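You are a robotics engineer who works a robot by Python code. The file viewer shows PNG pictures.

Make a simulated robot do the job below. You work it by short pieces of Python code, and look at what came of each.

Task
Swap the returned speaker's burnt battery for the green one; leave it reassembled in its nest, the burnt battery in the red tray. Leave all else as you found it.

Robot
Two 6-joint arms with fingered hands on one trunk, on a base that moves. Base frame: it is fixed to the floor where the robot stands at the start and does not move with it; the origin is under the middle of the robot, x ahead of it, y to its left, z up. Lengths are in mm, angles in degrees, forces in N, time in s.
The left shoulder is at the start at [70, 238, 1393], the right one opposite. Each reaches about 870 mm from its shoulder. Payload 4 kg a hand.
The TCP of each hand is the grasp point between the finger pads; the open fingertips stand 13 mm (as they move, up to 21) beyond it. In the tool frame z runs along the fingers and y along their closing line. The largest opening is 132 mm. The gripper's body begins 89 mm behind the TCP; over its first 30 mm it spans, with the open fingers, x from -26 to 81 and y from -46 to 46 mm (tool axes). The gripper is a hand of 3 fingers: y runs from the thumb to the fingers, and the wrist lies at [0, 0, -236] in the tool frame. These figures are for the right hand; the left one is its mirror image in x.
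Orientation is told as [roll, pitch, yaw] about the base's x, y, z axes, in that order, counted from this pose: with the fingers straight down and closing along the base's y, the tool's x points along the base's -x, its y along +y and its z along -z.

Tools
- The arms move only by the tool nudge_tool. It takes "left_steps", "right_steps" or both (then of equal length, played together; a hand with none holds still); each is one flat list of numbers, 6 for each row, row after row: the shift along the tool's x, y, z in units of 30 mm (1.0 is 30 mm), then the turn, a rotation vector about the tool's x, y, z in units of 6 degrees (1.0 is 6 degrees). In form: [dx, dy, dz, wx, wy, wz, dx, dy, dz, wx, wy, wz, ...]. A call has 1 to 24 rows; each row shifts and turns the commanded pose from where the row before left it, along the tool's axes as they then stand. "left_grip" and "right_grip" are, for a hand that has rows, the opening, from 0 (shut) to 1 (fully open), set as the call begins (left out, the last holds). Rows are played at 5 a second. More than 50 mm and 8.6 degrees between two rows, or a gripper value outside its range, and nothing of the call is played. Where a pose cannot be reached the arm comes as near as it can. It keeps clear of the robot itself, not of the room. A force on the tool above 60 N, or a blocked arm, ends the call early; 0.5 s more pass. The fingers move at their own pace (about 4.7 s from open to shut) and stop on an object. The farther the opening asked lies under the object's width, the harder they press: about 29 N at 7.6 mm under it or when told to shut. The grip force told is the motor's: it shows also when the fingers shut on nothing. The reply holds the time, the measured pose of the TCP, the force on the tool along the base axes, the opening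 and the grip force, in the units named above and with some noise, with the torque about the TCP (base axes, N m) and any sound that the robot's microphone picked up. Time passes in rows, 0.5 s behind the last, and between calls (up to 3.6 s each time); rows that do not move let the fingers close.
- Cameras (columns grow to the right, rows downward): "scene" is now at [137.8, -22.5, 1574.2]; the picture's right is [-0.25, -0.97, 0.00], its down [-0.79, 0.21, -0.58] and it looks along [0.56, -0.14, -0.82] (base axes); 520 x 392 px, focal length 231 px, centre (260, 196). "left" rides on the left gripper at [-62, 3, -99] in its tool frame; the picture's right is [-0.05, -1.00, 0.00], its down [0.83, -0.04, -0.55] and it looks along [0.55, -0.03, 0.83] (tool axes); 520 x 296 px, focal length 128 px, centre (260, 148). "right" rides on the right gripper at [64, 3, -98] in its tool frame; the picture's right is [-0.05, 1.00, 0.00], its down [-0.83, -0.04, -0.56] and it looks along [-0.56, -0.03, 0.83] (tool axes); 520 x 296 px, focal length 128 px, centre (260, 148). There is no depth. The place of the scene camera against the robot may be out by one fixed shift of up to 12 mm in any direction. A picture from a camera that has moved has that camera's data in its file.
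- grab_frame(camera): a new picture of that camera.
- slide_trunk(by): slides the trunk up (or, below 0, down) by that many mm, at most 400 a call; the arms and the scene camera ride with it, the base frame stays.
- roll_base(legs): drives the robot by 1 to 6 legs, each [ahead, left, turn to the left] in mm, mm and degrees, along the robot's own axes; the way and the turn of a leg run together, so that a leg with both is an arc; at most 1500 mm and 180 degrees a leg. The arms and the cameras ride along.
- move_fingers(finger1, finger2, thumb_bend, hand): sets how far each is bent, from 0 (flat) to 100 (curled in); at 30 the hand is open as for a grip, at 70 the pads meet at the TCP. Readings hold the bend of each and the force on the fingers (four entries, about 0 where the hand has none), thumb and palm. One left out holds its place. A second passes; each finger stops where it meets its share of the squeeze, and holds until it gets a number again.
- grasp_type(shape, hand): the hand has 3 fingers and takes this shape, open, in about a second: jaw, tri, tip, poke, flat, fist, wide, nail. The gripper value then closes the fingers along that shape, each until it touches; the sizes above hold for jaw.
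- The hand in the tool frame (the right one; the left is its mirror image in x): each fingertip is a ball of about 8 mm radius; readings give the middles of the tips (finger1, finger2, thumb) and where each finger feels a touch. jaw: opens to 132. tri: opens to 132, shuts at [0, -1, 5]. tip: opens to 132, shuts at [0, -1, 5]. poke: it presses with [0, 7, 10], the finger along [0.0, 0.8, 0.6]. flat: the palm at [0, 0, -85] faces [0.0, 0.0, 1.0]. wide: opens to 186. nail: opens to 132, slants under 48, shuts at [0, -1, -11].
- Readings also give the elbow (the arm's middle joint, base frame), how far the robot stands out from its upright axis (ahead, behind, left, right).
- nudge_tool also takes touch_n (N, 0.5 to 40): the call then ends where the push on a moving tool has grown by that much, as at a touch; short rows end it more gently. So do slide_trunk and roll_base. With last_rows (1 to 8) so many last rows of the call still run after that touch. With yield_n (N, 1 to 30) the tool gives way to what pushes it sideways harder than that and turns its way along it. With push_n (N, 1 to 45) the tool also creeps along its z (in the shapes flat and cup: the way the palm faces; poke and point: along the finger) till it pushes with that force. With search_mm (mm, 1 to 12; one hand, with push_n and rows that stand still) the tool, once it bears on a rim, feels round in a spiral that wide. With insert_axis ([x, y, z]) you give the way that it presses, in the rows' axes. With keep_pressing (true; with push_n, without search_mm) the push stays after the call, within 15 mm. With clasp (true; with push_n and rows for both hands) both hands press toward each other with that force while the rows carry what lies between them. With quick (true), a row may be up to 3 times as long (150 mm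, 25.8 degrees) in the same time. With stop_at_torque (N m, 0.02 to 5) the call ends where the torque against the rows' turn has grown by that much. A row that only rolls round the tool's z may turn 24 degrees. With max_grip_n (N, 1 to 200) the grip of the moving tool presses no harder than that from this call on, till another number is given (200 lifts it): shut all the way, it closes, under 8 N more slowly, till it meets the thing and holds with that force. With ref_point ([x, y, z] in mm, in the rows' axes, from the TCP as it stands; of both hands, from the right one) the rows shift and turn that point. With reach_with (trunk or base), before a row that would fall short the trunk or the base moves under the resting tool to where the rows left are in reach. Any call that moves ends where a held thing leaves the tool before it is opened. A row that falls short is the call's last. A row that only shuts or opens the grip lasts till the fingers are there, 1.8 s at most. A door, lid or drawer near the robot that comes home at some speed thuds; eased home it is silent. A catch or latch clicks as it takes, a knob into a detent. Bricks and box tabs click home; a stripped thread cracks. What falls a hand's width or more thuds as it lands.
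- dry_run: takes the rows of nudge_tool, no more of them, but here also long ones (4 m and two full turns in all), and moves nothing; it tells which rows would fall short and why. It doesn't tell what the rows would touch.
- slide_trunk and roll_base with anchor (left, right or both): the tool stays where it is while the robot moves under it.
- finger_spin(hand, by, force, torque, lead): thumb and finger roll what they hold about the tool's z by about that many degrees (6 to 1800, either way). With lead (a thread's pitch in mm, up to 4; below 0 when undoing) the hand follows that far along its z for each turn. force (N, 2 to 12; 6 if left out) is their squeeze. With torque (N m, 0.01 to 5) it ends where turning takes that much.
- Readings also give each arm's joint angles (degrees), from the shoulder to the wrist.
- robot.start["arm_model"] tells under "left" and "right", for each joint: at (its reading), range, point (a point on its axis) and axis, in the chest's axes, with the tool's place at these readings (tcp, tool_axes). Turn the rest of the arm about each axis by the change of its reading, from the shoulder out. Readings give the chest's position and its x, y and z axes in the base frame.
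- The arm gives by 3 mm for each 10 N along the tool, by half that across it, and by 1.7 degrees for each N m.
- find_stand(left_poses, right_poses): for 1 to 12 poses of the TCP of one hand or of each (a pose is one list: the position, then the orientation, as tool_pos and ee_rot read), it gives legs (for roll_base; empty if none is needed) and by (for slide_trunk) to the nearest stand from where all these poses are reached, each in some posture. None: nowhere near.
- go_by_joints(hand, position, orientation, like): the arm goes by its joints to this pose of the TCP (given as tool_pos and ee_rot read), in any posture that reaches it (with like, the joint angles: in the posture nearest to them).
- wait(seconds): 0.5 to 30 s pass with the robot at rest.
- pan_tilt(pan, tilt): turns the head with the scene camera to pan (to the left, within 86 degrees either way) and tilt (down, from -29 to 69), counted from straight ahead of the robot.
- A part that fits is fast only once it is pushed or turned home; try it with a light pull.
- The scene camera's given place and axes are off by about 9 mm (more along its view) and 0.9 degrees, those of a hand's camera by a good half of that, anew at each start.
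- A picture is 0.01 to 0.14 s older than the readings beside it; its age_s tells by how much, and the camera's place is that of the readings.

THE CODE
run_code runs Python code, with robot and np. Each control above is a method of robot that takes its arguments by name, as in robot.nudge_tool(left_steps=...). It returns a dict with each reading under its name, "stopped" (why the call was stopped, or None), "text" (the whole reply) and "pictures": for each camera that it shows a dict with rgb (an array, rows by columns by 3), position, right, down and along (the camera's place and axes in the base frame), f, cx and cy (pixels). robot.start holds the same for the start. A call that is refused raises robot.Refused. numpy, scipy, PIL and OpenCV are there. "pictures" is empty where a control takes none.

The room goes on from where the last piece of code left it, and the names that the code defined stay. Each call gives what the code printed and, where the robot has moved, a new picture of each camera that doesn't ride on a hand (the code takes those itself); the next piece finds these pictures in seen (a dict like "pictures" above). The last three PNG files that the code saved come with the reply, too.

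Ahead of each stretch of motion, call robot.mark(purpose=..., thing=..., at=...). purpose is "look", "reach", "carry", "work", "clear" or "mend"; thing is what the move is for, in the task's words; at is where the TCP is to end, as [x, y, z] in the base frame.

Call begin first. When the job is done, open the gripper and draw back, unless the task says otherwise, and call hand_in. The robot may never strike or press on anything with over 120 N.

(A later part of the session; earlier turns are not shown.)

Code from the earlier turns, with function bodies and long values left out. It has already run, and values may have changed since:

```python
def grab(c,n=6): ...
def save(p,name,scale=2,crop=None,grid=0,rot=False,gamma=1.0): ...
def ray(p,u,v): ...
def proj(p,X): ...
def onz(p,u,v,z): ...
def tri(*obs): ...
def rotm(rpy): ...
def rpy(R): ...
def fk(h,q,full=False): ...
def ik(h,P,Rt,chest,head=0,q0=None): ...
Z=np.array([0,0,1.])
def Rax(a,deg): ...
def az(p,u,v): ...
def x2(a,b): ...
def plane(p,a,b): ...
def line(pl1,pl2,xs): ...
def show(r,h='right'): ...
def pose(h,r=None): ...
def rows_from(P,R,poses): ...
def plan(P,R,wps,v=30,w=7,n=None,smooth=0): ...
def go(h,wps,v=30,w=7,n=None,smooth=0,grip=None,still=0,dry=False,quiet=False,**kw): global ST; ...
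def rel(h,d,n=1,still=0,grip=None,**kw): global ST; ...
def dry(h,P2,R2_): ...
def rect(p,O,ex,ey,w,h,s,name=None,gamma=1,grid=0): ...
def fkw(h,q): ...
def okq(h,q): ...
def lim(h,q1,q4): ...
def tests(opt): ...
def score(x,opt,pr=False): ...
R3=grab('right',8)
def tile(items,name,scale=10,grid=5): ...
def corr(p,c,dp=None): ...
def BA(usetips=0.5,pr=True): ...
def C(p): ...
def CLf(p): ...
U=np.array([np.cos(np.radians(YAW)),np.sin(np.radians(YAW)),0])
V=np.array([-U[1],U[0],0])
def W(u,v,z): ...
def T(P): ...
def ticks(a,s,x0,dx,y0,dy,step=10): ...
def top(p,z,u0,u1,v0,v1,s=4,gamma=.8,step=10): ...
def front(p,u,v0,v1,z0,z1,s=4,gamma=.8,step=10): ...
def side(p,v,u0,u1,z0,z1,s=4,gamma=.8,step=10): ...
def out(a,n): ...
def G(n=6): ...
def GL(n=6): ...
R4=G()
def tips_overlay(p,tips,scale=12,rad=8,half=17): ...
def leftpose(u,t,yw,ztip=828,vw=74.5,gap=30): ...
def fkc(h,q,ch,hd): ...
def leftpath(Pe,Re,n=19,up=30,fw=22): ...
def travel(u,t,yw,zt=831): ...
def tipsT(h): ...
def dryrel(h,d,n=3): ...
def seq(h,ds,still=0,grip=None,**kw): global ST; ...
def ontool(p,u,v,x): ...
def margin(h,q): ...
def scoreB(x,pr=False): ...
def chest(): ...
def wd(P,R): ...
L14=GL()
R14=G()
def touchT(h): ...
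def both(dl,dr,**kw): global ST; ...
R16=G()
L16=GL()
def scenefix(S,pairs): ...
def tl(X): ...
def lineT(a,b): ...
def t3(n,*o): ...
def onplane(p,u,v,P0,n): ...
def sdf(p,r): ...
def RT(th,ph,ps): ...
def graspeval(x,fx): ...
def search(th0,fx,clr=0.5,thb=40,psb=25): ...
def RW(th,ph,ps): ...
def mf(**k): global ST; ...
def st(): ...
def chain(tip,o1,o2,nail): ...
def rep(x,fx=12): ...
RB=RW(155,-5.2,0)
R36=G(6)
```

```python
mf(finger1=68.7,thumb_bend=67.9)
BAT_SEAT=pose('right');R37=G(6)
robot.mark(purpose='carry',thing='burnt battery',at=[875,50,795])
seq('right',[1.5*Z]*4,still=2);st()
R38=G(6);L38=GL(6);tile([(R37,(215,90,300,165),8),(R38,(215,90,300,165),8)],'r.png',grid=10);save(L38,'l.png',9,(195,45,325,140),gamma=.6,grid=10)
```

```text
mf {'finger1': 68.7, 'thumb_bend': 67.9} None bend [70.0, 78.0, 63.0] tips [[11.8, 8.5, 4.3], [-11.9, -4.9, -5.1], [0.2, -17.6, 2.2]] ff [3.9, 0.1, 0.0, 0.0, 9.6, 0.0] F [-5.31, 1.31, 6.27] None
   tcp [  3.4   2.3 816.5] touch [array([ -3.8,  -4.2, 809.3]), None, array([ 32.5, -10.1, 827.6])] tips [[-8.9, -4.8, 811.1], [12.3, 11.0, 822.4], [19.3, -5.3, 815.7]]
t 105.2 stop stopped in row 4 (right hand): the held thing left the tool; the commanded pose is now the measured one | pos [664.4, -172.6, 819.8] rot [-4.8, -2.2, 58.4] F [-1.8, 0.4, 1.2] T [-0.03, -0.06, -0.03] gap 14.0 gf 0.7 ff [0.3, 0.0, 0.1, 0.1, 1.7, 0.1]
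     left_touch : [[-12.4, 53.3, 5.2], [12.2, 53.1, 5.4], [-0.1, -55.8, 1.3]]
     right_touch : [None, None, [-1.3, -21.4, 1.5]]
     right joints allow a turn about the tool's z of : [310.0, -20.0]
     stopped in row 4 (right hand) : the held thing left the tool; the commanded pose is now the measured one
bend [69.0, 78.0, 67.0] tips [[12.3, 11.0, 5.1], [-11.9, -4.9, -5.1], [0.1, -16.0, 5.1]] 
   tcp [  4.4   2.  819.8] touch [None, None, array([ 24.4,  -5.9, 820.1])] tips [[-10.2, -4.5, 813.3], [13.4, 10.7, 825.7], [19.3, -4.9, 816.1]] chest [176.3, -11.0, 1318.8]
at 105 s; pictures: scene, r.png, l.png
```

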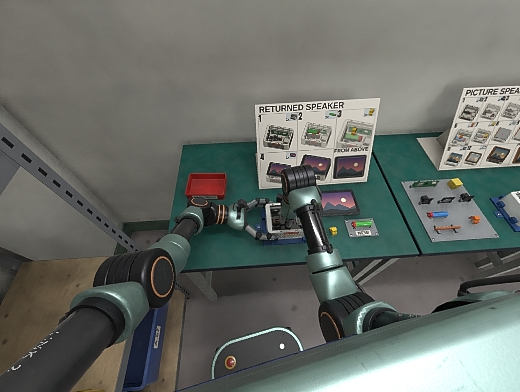

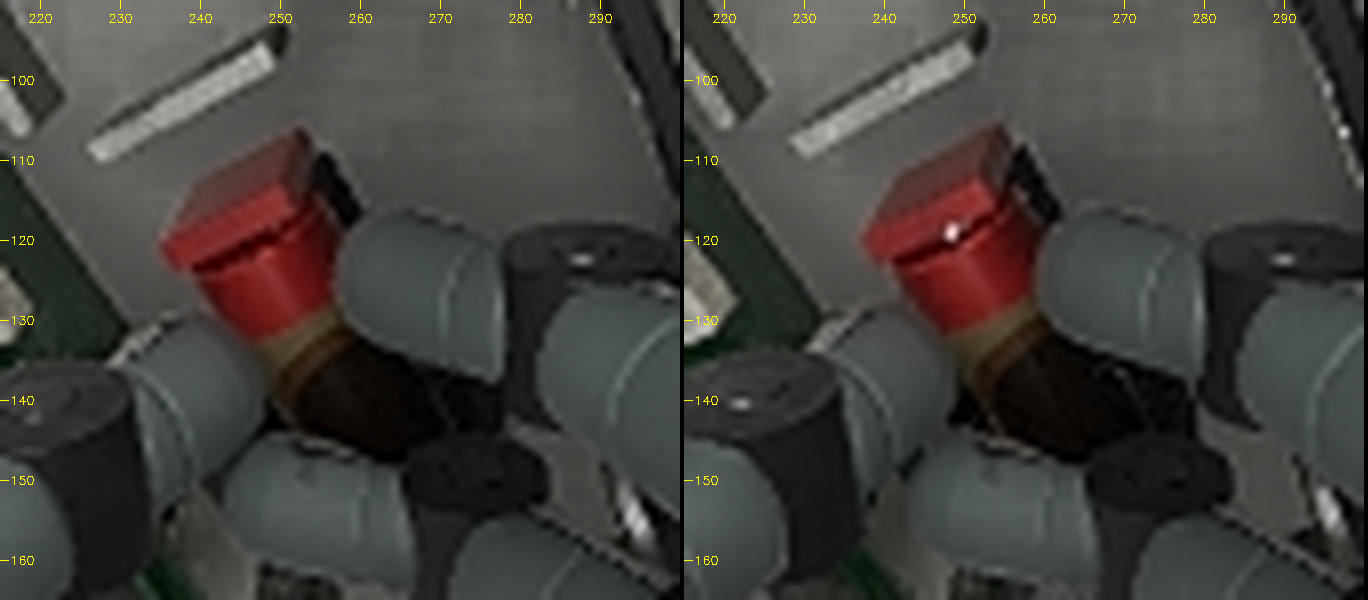

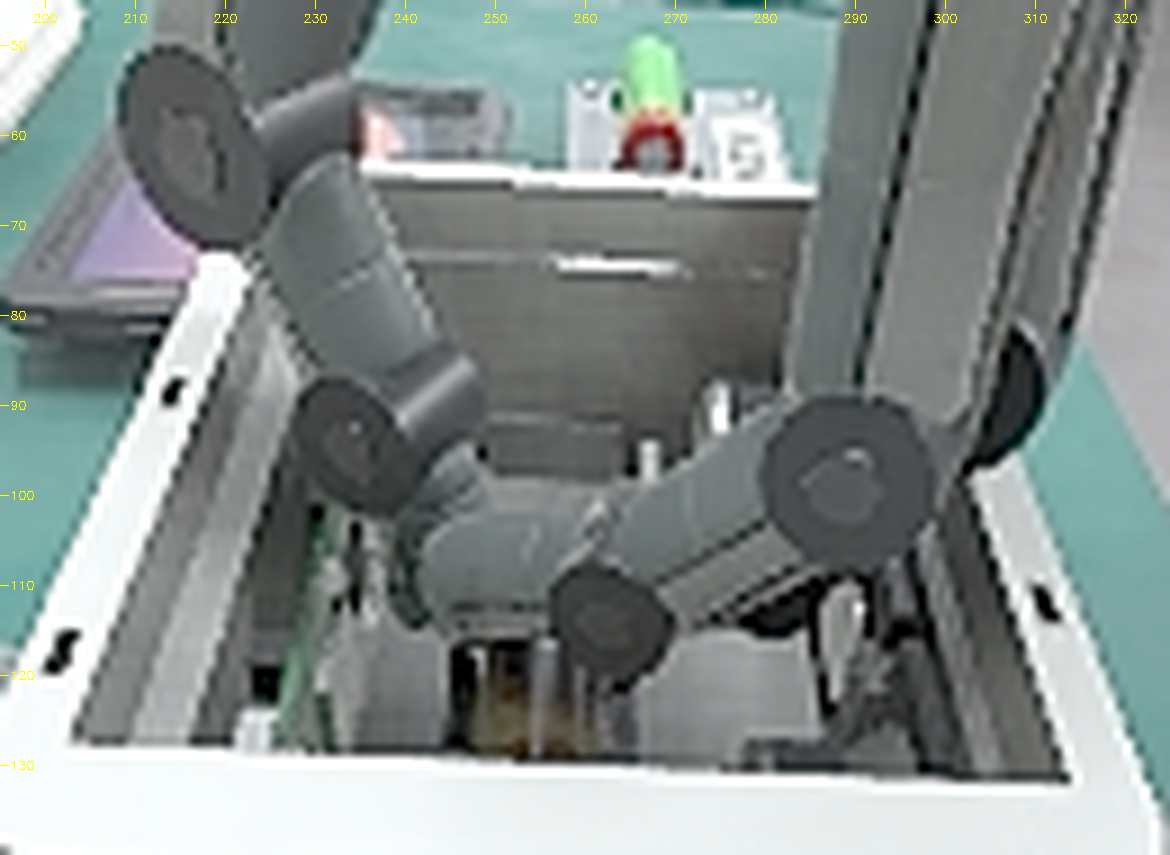

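```python
robot.mark(purpose='mend',thing='burnt battery',at=list(W(5.6,0.8,819.5)))
mf(finger2=77.2)
mf(finger1=69.2,thumb_bend=69.2)
R39=G(6);save(R39,'r.png',10,(210,85,310,165),gamma=.7,grid=10)
```

```text
mf {'finger2': 77.2} None bend [68.0, 77.0, 68.0] tips [[12.3, 11.0, 5.1], [-12.3, -4.3, -4.2], [1.1, -16.2, 5.9]] ff [0.5, 0.0, 0.1, 0.1, 2.2, 0.0] F [-0.25, 0.0, 2.0] None
   tcp [  4.6   1.9 820. ] touch [array([ -3.3,  -4. , 809.3]), None, array([ 13.5,  -5.5, 812. ])] tips [[-10.0, -4.5, 813.5], [13.3, 11.3, 825.0], [19.3, -5.9, 815.4]]
mf {'finger1': 69.2, 'thumb_bend': 69.2} None bend [68.0, 76.0, 70.0] tips [[12.2, 10.8, 7.3], [-12.4, -1.8, -2.7], [0.2, -8.9, 4.0]] ff [4.2, 0.0, 0.0, 0.0, 11.7, 0.0] F [1.48, -0.89, 3.22] None
   tcp [  6.5   1.7 822.2] touch [array([ -1.5,  -3.3, 812.4]), None, array([ 11.7,  -0.4, 815.7])] tips [[-7.8, -4.8, 813.5], [13.1, 12.1, 825.5], [14.8, -2.3, 819.0]]
at 108 s; pictures: scene, r.png
```

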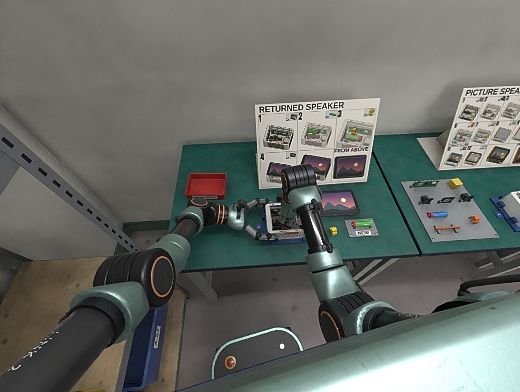

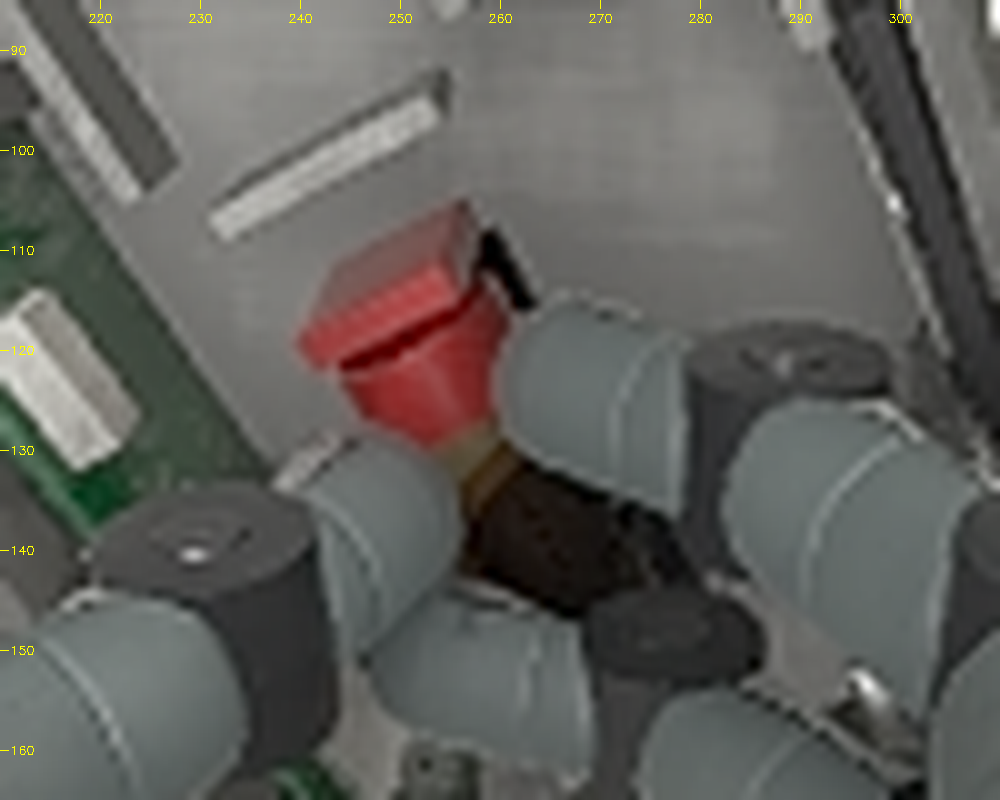

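```python
RK=RW(132.5,-5,0)
robot.mark(purpose='mend',thing='burnt battery',at=list(W(40,-42,820)))
mf(finger1=66.8,thumb_bend=67.3)
ST=seq('right',[5*Z,10*Z,15*Z])
if ST['stopped']: go('right',[(W(6,1,850),RB)],v=14)
mf(finger1=24,finger2=0,thumb_bend=30)
go('right',[(W(20,-18,872),RW(147,-5,0)),(W(39,-42,875),RK)],n=12,smooth=1);st()
R40=G(6);L40=GL(6);save(R40,'r.png',2.5,gamma=.7,grid=20);save(L40,'l.png',5,(140,0,380,150),gamma=.7,grid=10)
```

```text
mf {'finger1': 66.8, 'thumb_bend': 67.3} None bend [66.0, 77.0, 69.0] tips [[11.9, 12.4, 6.7], [-11.4, -4.1, -3.6], [-0.2, -13.5, 6.2]] ff [0.6, 0.1, 0.0, 0.0, 3.4, 0.1] F [0.25, 0.02, 2.4] None
   tcp [  5.2   1.8 820.5] touch [array([ -3.3,  -3. , 807.9]), None, array([ 12.5,  -3.6, 810.8])] tips [[-10.4, -3.7, 812.3], [13.4, 10.4, 824.9], [18.1, -3.7, 815.5]]
t 110.1 stop stopped in row 2 (right hand): the held thing left the tool; the commanded pose is now the measured one | pos [663.4, -173.5, 829.9] rot [-4.7, -2.2, 58.4] F [0.2, -0.8, 0.3] T [0.02, -0.05, -0.01] gap 15.5 gf 0.1 ff [0.0, 0.1, 0.0, 0.0, 0.1, 0.1]
     left_touch : [[-11.4, 53.0, 6.0], [12.2, 53.2, 6.2], [0.3, -55.1, -0.9]]
     right joints allow a turn about the tool's z of : [310.0, -20.0]
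     stopped in row 2 (right hand) : the held thing left the tool; the commanded pose is now the measured one
t 110.8 stop None | pos [667.6, -173.4, 849.8] rot [-4.8, -2.3, 58.4] F [0.3, 0.1, -0.3] T [-0.01, 0.02, -0.02] gap 15.5 gf 0.0 ff [0.1, 0.0, 0.1, 0.0, 0.1, 0.1]
     left_touch : [[-11.8, 52.5, 4.8], [12.1, 52.9, 5.6], [-0.1, -55.1, -1.0]]
     right joints allow a turn about the tool's z of : [310.0, -20.0]
mf {'finger1': 24, 'finger2': 0, 'thumb_bend': 30} None bend [50.0, 58.0, 45.0] tips [[12.1, 39.0, 9.2], [-12.4, 27.4, 8.1], [-0.1, -37.5, 5.8]] ff [5.0, 0.0, 0.0, 0.0, 9.7, 0.0] F [-2.3, 0.67, 0.62] None
   tcp [  5.2   1.  850.4] touch [array([-45.4,   9.6, 843.1]), None, array([ 48.3, -13.8, 843.7])] tips [[-34.3, 6.5, 837.7], [-13.6, 23.8, 840.7], [39.6, -14.7, 847.6]]
t 113.6 stop stopped in row 4 (right hand): the held thing left the tool; the commanded pose is now the measured one | pos [677.7, -189.5, 864.3] rot [-4.4, -2.5, 52.3] F [0.7, 0.6, 0.6] T [0.01, 0.0, 0.02] gap 120.7 gf 0.0 ff [0.0, 0.1, 0.0, 0.0, 0.0, 0.0]
     left_touch : [[-11.7, 53.5, 5.4], [12.5, 52.8, 5.8], [0.1, -55.5, -0.9]]
     right joints allow a turn about the tool's z of : [310.0, -30.0]
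     stopped in row 4 (right hand) : the held thing left the tool; the commanded pose is now the measured one
bend [28.0, 27.0, 35.0] tips [[12.2, 76.1, 3.7], [-11.7, 78.3, 0.9], [-0.6, -59.6, 7.2]] 
   tcp [ 19.6 -13.2 864.3] touch [] tips [[-51.3, 15.7, 854.2], [-41.0, 37.3, 857.9], [71.3, -43.6, 861.7]] chest [176.3, -9.9, 1319.8]
at 114 s; pictures: scene, r.png, l.png
```

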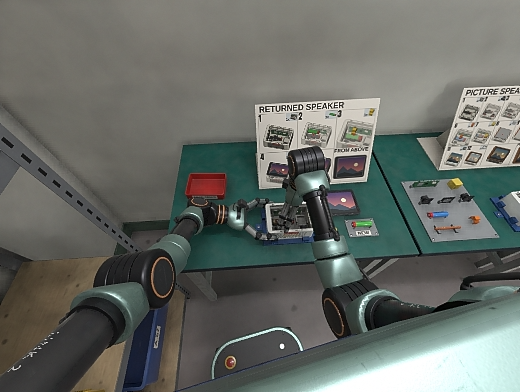

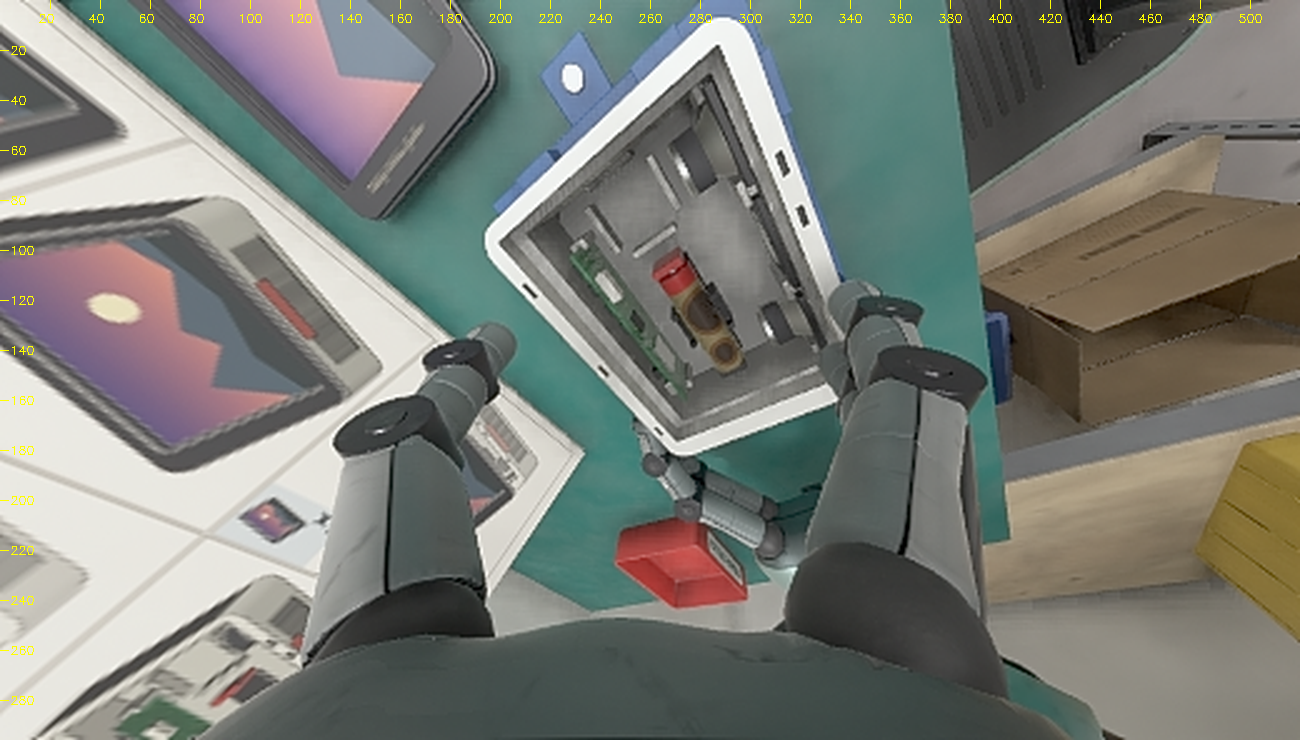

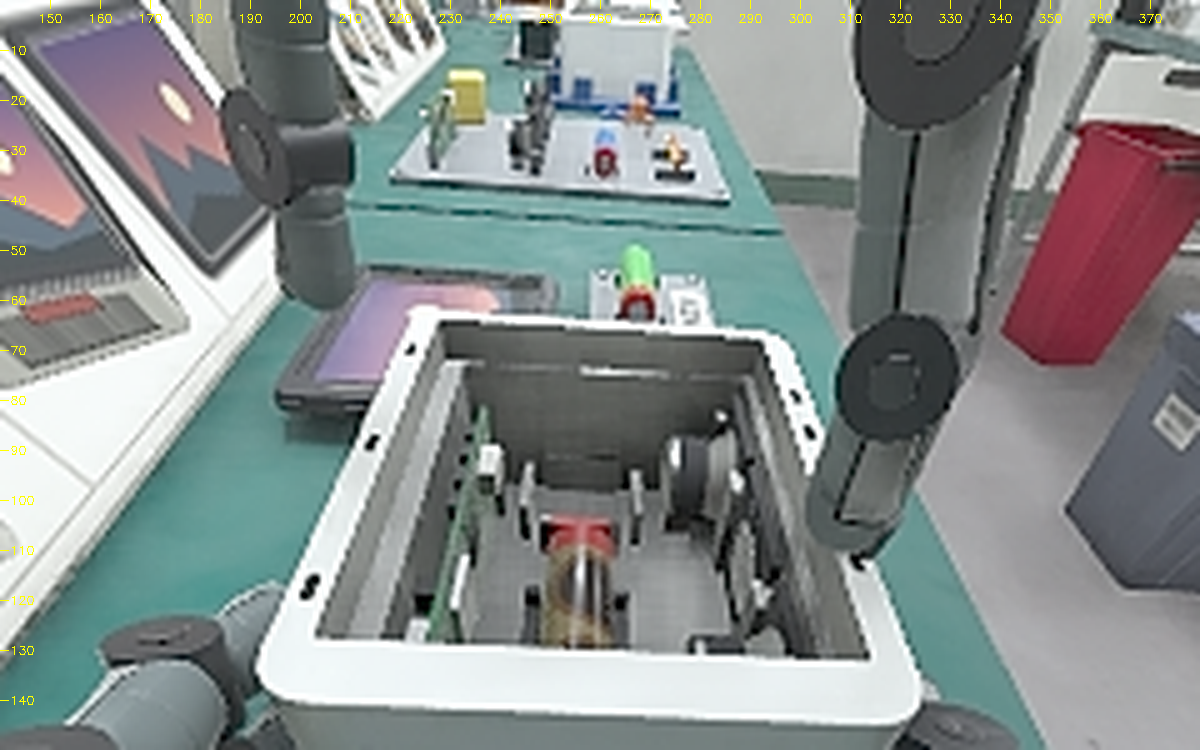

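```python
go('right',[(W(39,-42,875),RK)],n=7);st()
ST=robot.wait(seconds=0.5);st()
R40=G(6);L40=GL(6);save(R40,'r.png',2.5,gamma=.7,grid=20);save(L40,'l.png',5,(140,0,380,150),gamma=.7,grid=10)
```

```text
t 115.5 stop None | pos [692.9, -218.8, 874.9] rot [-3.3, -3.5, 36.0] F [0.3, 0.5, 0.1] T [0.02, 0.01, 0.01] gap 141.1 gf 0.1 ff [0.0, 0.0, 0.1, 0.0, 0.1, 0.0]
     left_touch : [[-12.1, 51.9, 6.0], [11.6, 53.5, 5.1], [0.1, -55.6, 0.1]]
     right joints allow a turn about the tool's z of : [290.0, -50.0]
bend [24.0, 5.0, 20.0] tips [[11.4, 79.3, 2.4], [-12.1, 99.4, -10.6], [-0.2, -74.8, 4.0]] 
   tcp [ 38.  -40.6 874.9] touch [] tips [[-23.5, 10.2, 867.3], [-20.9, 40.9, 880.5], [88.9, -95.6, 875.2]] chest [176.3, -10.0, 1319.8]
bend [24.0, 1.0, 19.0] tips [[11.4, 79.3, 2.4], [-12.0, 102.7, -12.8], [-0.2, -74.8, 4.0]] 
   tcp [ 37.9 -40.5 874.8] touch [] tips [[-23.6, 10.2, 867.2], [-23.5, 43.3, 882.4], [88.7, -95.5, 875.1]] chest [176.3, -10.0, 1319.8]
at 116 s; pictures: scene, r.png, l.png
```

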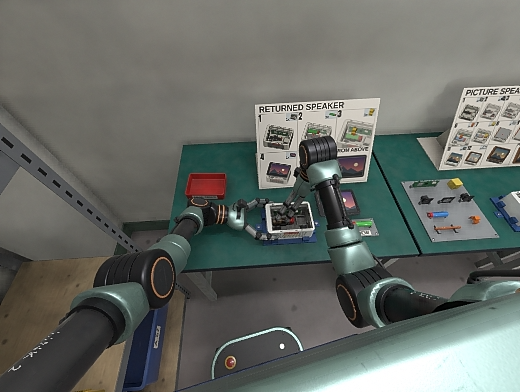

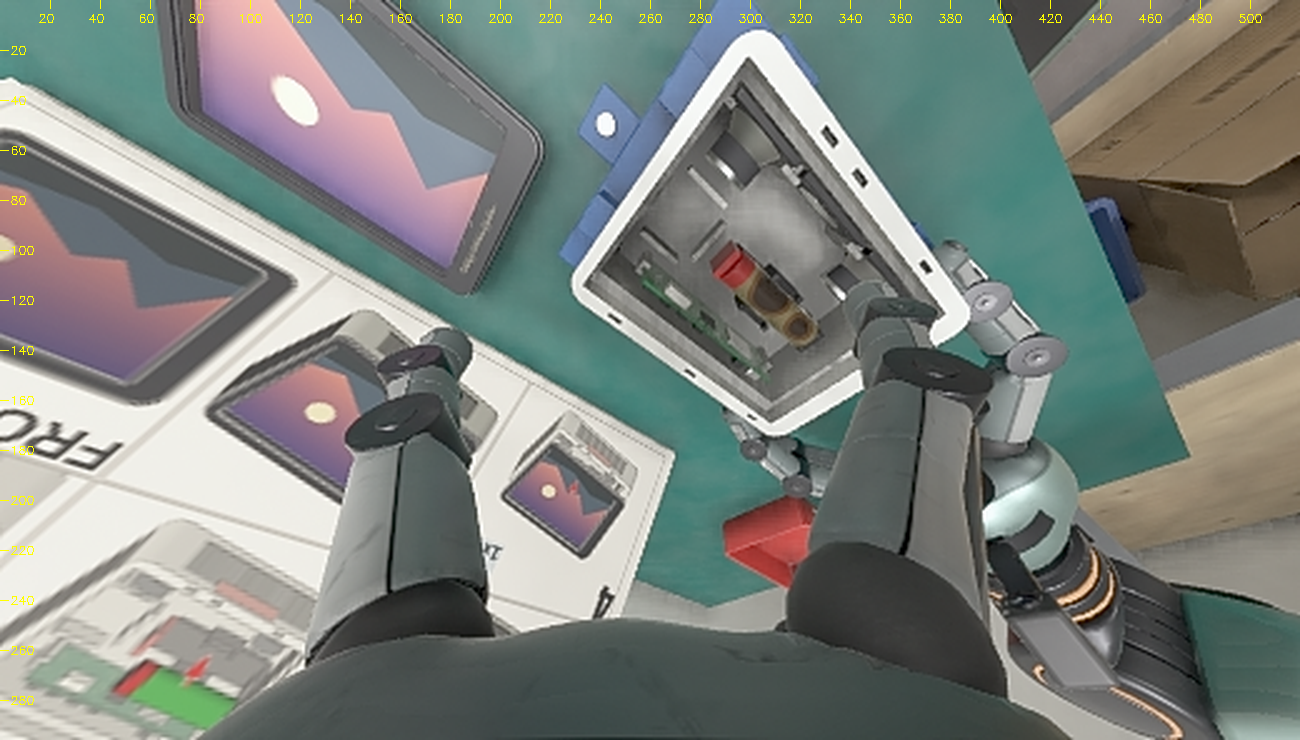

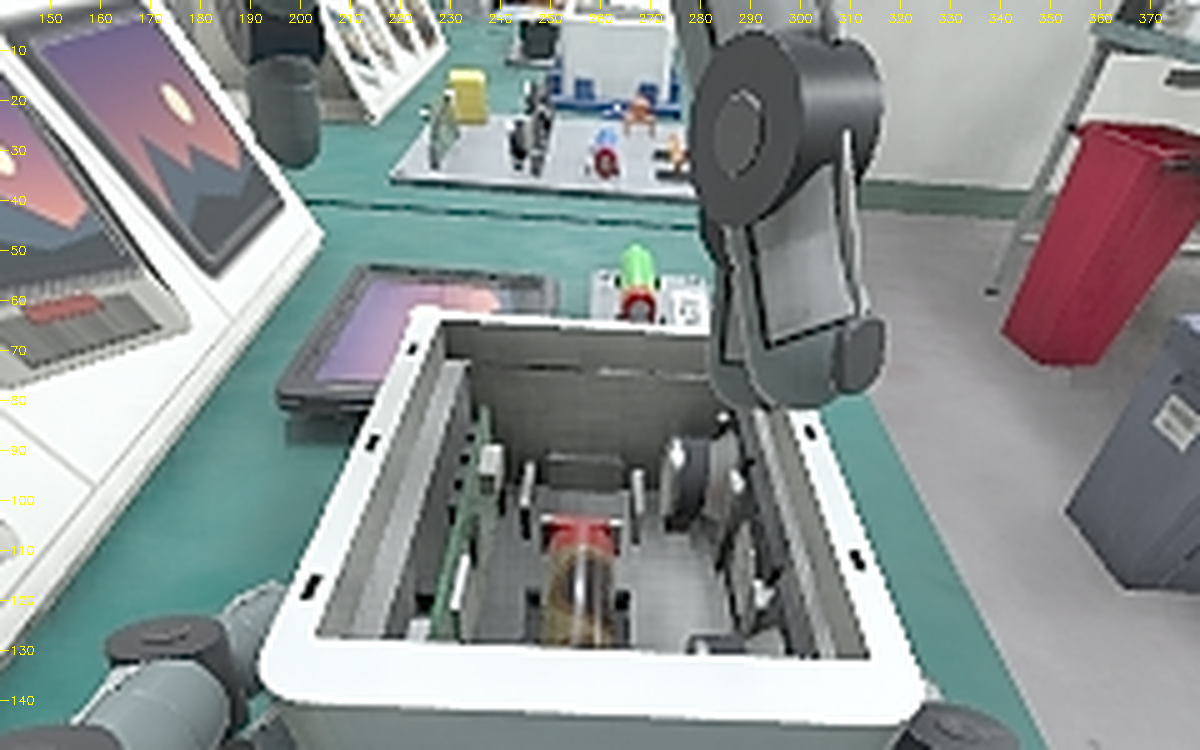

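```python
for nm,Lp,Rp,uvs in [('y69',L14,R14,[(180,65.5),(172,13)]),('y59',L16,R16,[(181.5,70)])]:
    P,R=Rp['tool'];print(nm,[R.T@(onplane(CLf(Lp),*uv,P+R[:,0]*20.3,R[:,0])-P) for uv in uvs])
RK=RW(131.5,-3,0)
mf(finger1=18,finger2=40.5)
def tcp_for(R,pt_tool,target): return np.array(target)-R@np.array(pt_tool,float)
Pk=tcp_for(RK,(-12,57,4.8),W(14,-4,850));print(T(Pk))
go('right',[(Pk,RK)],n=7);st()
R41=G(6);L41=GL(6);save(R41,'r.png',5,(230,20,420,190),gamma=.7,grid=10);save(L41,'l.png',7,(175,0,345,140),gamma=.7,grid=10)
```

```text
y69 [array([ 20.3,  66.1, -18.4]), array([ 20.3,  57.8, -48.9])]
y59 [array([ 20.3,  66.6, -18.5])]
mf {'finger1': 18, 'finger2': 40.5} None bend [19.0, 26.0, 22.0] tips [[12.5, 85.9, 0.2], [-11.7, 78.3, 3.8], [-0.2, -74.8, 4.0]] ff [0.0, 0.0, 0.1, 0.0, 0.0, 0.1] F [0.27, -0.14, 0.14] None
   tcp [ 37.9 -40.4 874.8] touch [] tips [[-29.1, 14.5, 868.9], [-5.9, 25.2, 867.2], [88.7, -95.4, 875.1]]
[ 42.5 -54.6 856.3]
t 119.8 stop None | pos [695.8, -235.0, 856.4] rot [-2.2, -2.4, 35.0] F [-0.5, -0.5, -0.2] T [-0.03, -0.05, 0.02] gap 146.4 gf 0.1 ff [0.0, 0.0, 0.0, 0.1, 0.1, 0.0]
     left_touch : [[-11.9, 51.4, 6.1], [11.9, 53.4, 5.0], [-0.8, -57.1, -0.4]]
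     right joints allow a turn about the tool's z of : [290.0, -50.0]
bend [19.0, 40.0, 30.0] tips [[12.5, 85.9, 0.2], [-12.4, 58.3, 5.9], [-0.2, -74.8, 4.0]] 
   tcp [ 42.8 -56.4 856.4] touch [] tips [[-23.5, -0.4, 852.4], [13.8, -4.5, 848.8], [92.7, -112.2, 855.3]] chest [176.3, -10.1, 1319.8]
at 120 s; pictures: scene, r.png, l.png
```

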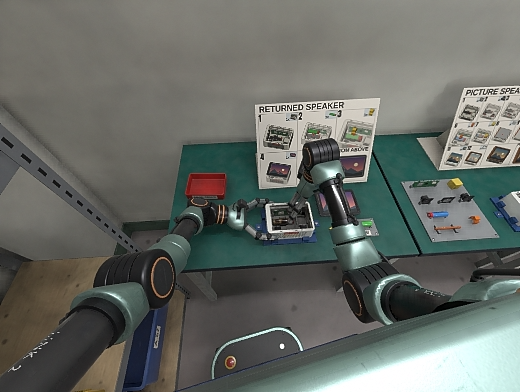

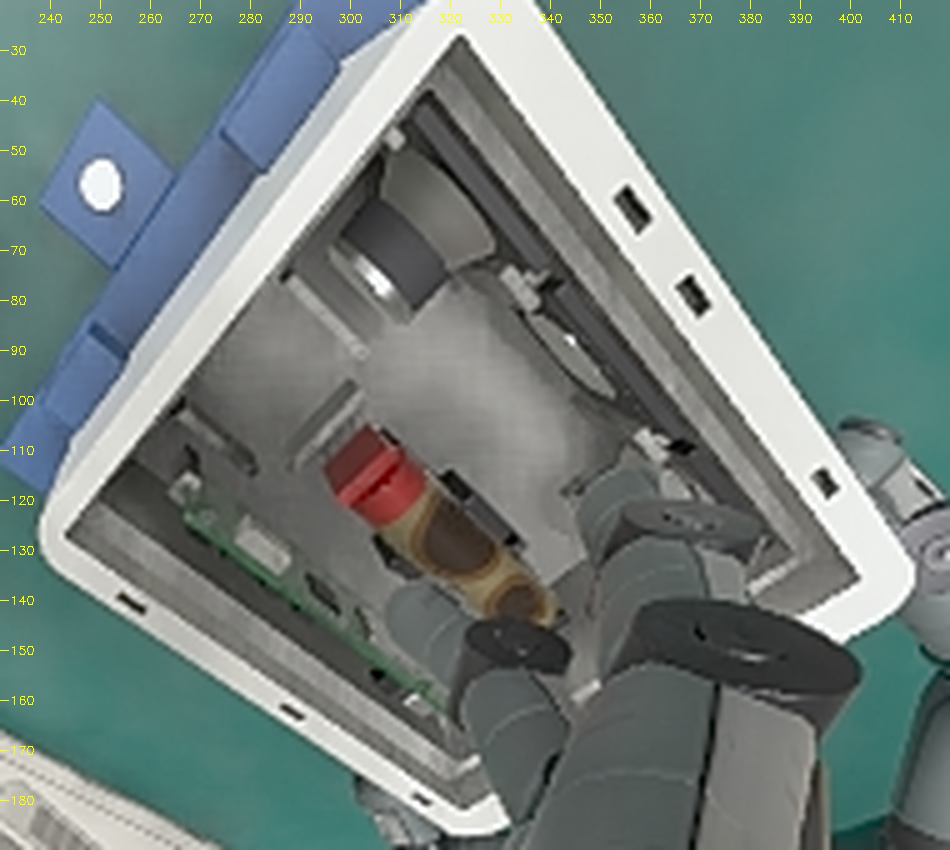

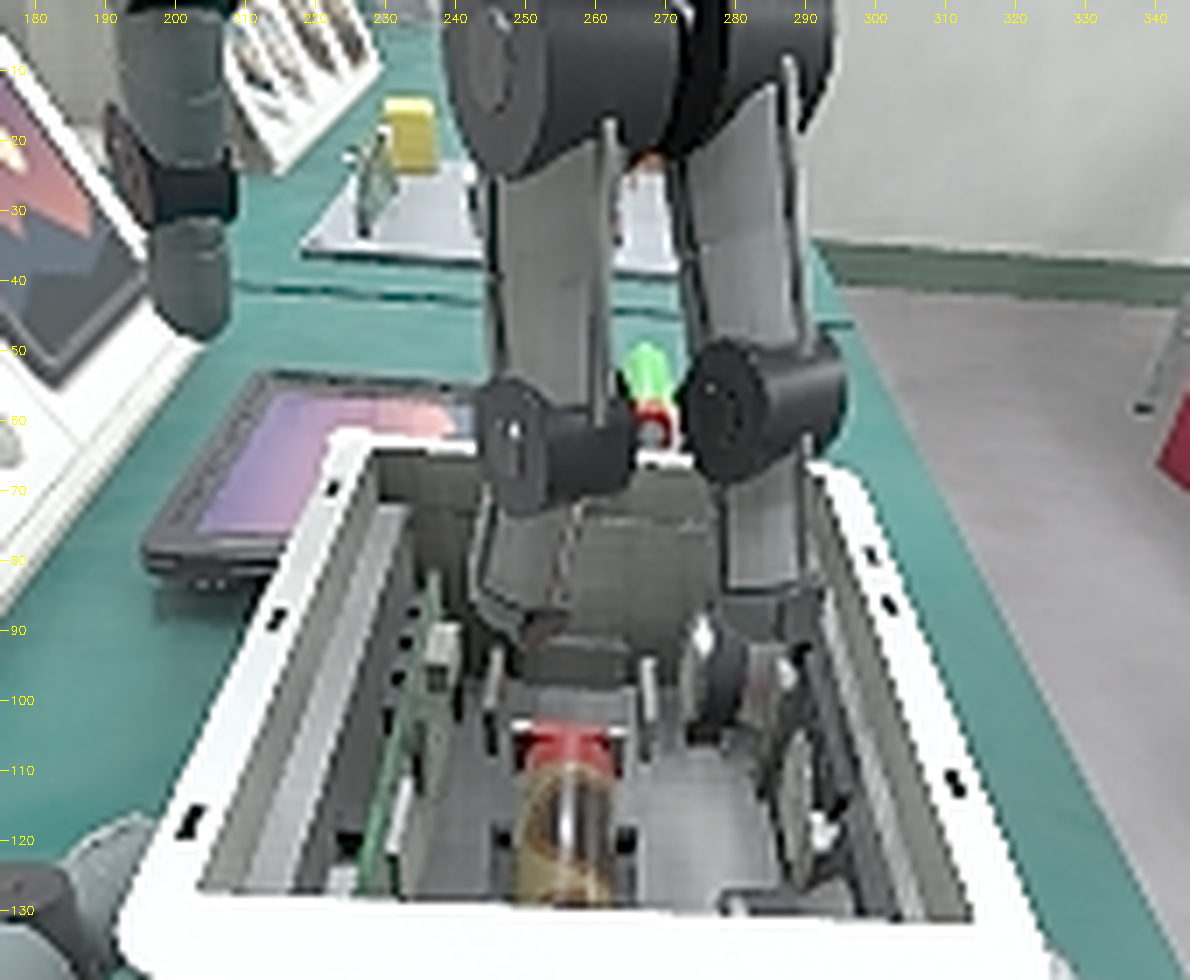

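```python
print('b30',ontool(C(R3),351.3,122.3,20.3),ontool(C(R3),365.5,144.3,21))
print('b35',ontool(C(R4),349.5,121.8,20.3),ontool(C(R4),372,147,21))
print('b18',ontool(C(R41),367.5,123.5,20.3),ontool(C(R41),379.5,149.5,21),'b40',ontool(C(R41),333.5,149.3,-3.7))
P,R=R40['tool'];print('b0',R.T@(onplane(CLf(L40),288.7,26.5,P-R[:,0]*20.3,R[:,0])-P))
P,R=R41['tool'];print('b40',[R.T@(onplane(CLf(L41),*uv,P-R[:,0]*x,R[:,0])-P) for uv,x in [((247.7,63.5),20.3),((245.5,8.5),21),((278.3,59),-3.7)]])
```

```text
b30 [ 20.3  67.5 -19. ] [ 21.   57.2 -48.6]
b35 [ 20.3  65.  -20.4] [ 21.   57.1 -52.3]
b18 [ 20.3  76.7 -24.5] [ 21.   61.1 -54.9] b40 [ -3.7  63.8 -18.4]
b0 [-20.3  93.6 -34.8]
b40 [array([-20.3,  67.9, -19.6]), array([-21. ,  64.8, -52.2]), array([  3.7,  81.3, -24.1])]
at 120 s; pictures: none, as the robot has not moved
```

```python
dK=np.array([0,np.sin(np.radians(17)),np.cos(np.radians(17))])
Bt=np.array([-12,74.2,4.9]);At=np.array([12,93.4,-5.4])
e1=(At-Bt)-dK*((At-Bt)@dK);SEP=np.linalg.norm(e1);e1/=SEP;e3=np.cross(e1,dK)
KP=At-e1*SEP/2   # where the battery's axis passes, tool frame
print(SEP,e1,e3,KP)
def RKf(tau,flip=0,psi=0):
    Rw=np.c_[-U,-Z,np.cross(U,Z)]@np.array([e1,dK,e3])
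    return Rax(Z,flip)@Rax(U,psi)@Rax(V,-tau)@Rw
RK=RKf(9);print(rpy(RK))
for tau,fl,pt,q7 in [(9,0,W(5.5,-4.5,806.7),-130),(9,0,W(0,-4.5,880),-130),(9,180,W(-16,-230,799),50),(9,180,W(-16,-230,860),50)]:
    Rk=RKf(tau,fl);print(ik('right',tcp_for(Rk,KP,pt),Rk,*chest(),[10,0,0,90,0,-90,q7]))
dW=RK@dK
mf(finger1=3,finger2=30)
K0=W(6.1,-4.5,806.7)
go('right',[(tcp_for(RK,KP,K0-44*dW),RK),(tcp_for(RK,KP,K0-20*dW),RK)],v=8,w=4,dry=True)
```

```text
32.136939741169165 [ 0.7  0.6 -0.2] [ 0.7 -0.7  0.2] [ 0.  83.2 -2.3]
[-23.   -6.7  35.4]
(array([   5.7,   -5.7,    0. ,   98.1,  -21.8,  -85.9, -122.1]), 0.0)
(array([   8.2,   -7.3,    0. ,  108.7,  -23.6,  -98. , -127.2]), 0.0)
(array([   6.4,   30. ,    0. ,   87.3,   46.8, -111.5,   62.6]), 0.0)
(array([   5.4,   36.7,    0. ,   96.9,   57.2, -115. ,   70.8]), 8.3)
mf {'finger1': 3, 'finger2': 30} None bend [3.0, 35.0, 24.0] tips [[12.1, 100.6, -10.7], [-12.3, 65.9, 7.3], [-0.2, -74.8, 4.0]] ff [0.1, 0.0, 0.0, 0.0, 0.0, 0.1] F [0.1, 0.18, 0.07] None
   tcp [ 42.7 -56.4 856.3] touch [] tips [[-33.6, 10.9, 862.6], [8.6, 1.1, 847.0], [92.6, -112.2, 855.2]]
9 every row is in reach
right fingertips at the last pose, as now bent (base frame): [[641.0, -168.0, 826.0], [684.0, -187.0, 826.0], [743.0, -302.0, 882.0]]
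at 121 s; pictures: scene
```

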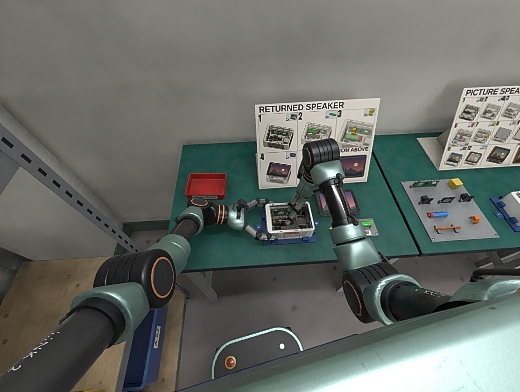

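```python
robot.mark(purpose='reach',thing='burnt battery',at=list(tcp_for(RK,KP,K0)))
go('right',[(tcp_for(RK,KP,K0-44*dW),RK),(tcp_for(RK,KP,K0-22*dW),RK)],v=8,w=4);st()
R42=G(6);L42=GL(6);save(R42,'r.png',6,(250,40,420,190),gamma=.7,grid=10);save(L42,'l.png',9,(195,35,325,140),gamma=.7,grid=10)
```

```text
t 123.2 stop None | pos [703.9, -242.5, 859.2] rot [-22.8, -6.4, 35.2] F [-0.3, -0.1, -0.3] T [0.01, 0.0, 0.01] gap 162.2 gf 0.0 ff [0.1, 0.1, 0.1, 0.0, 0.0, 0.1]
     left_touch : [[-12.0, 52.4, 6.6], [11.5, 53.0, 4.7], [0.0, -55.8, -0.1]]
     right joints allow a turn about the tool's z of : [290.0, -40.0]
bend [3.0, 30.0, 20.0] tips [[12.1, 100.6, -10.7], [-12.0, 73.7, 5.0], [-0.2, -74.8, 4.0]] 
   tcp [ 51.7 -62.9 859.2] touch [] tips [[-19.5, 3.5, 828.9], [19.3, -3.3, 827.6], [96.7, -117.2, 884.4]] chest [176.3, -10.0, 1319.8]
at 123 s; pictures: scene, r.png, l.png
```

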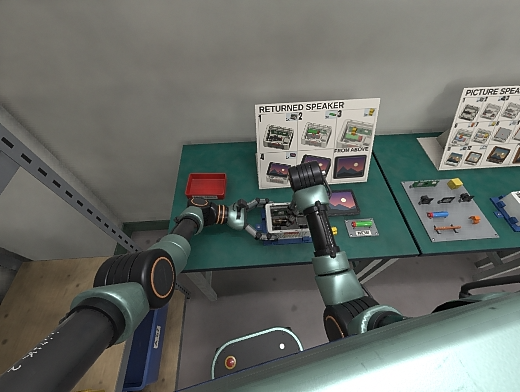

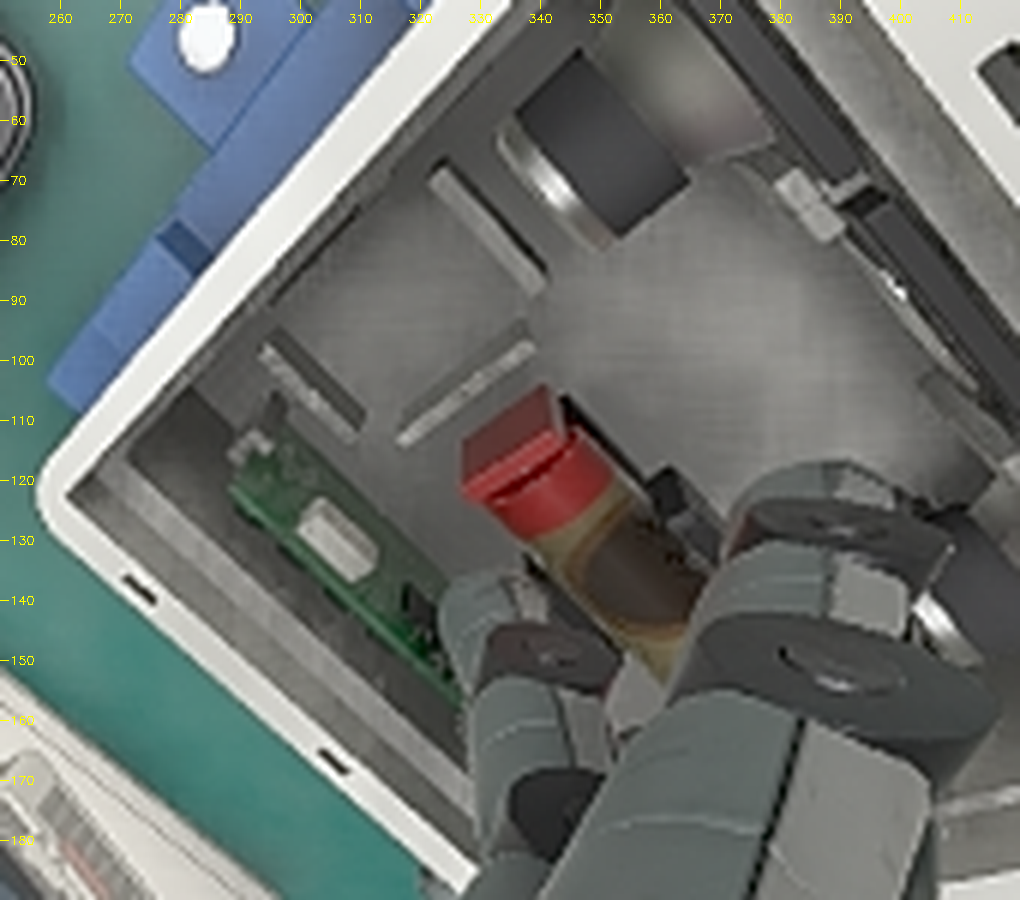

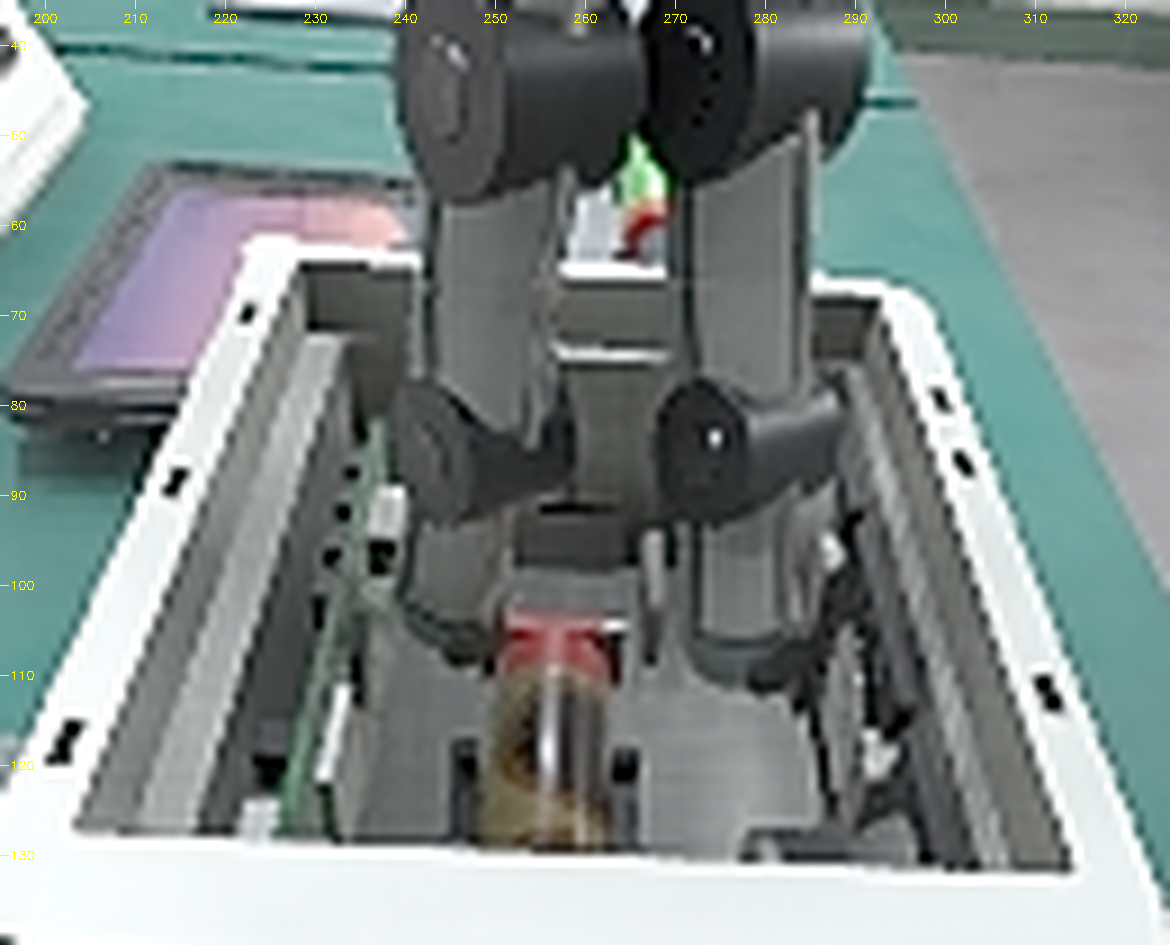

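```python
seq('right',[dW*23/6-0.15*V+0.05*U]*6,touch_n=2.5);st()
R43=G(6);L43=GL(6);save(R43,'r.png',8,(290,60,420,180),gamma=.7,grid=10);save(L43,'l.png',9,(195,35,325,140),gamma=.7,grid=10)
```

```text
t 124.9 stop None | pos [709.0, -243.6, 836.2] rot [-22.8, -6.4, 35.4] F [-0.7, -0.5, 0.0] T [0.01, 0.05, 0.06] gap 162.8 gf 0.0 ff [0.4, 0.1, 0.0, 0.0, 0.1, 0.0]
     left_touch : [[-11.5, 52.4, 5.7], [11.9, 53.5, 4.8], [0.1, -56.1, 1.0]]
     right_touch : [[5.2, 96.3, -11.5], None, None]
     right joints allow a turn about the tool's z of : [290.0, -50.0]
bend [2.0, 30.0, 20.0] tips [[12.1, 100.6, -10.7], [-12.0, 73.7, 5.0], [-0.2, -74.8, 4.0]] 
   tcp [ 56.9 -63.4 836.2] touch [array([ -7.1,   4.4, 809.1]), None, None] tips [[-14.5, 2.7, 805.9], [24.3, -3.9, 804.6], [102.1, -117.5, 861.4]] chest [176.2, -10.0, 1319.8]
at 125 s; pictures: scene, r.png, l.png
```

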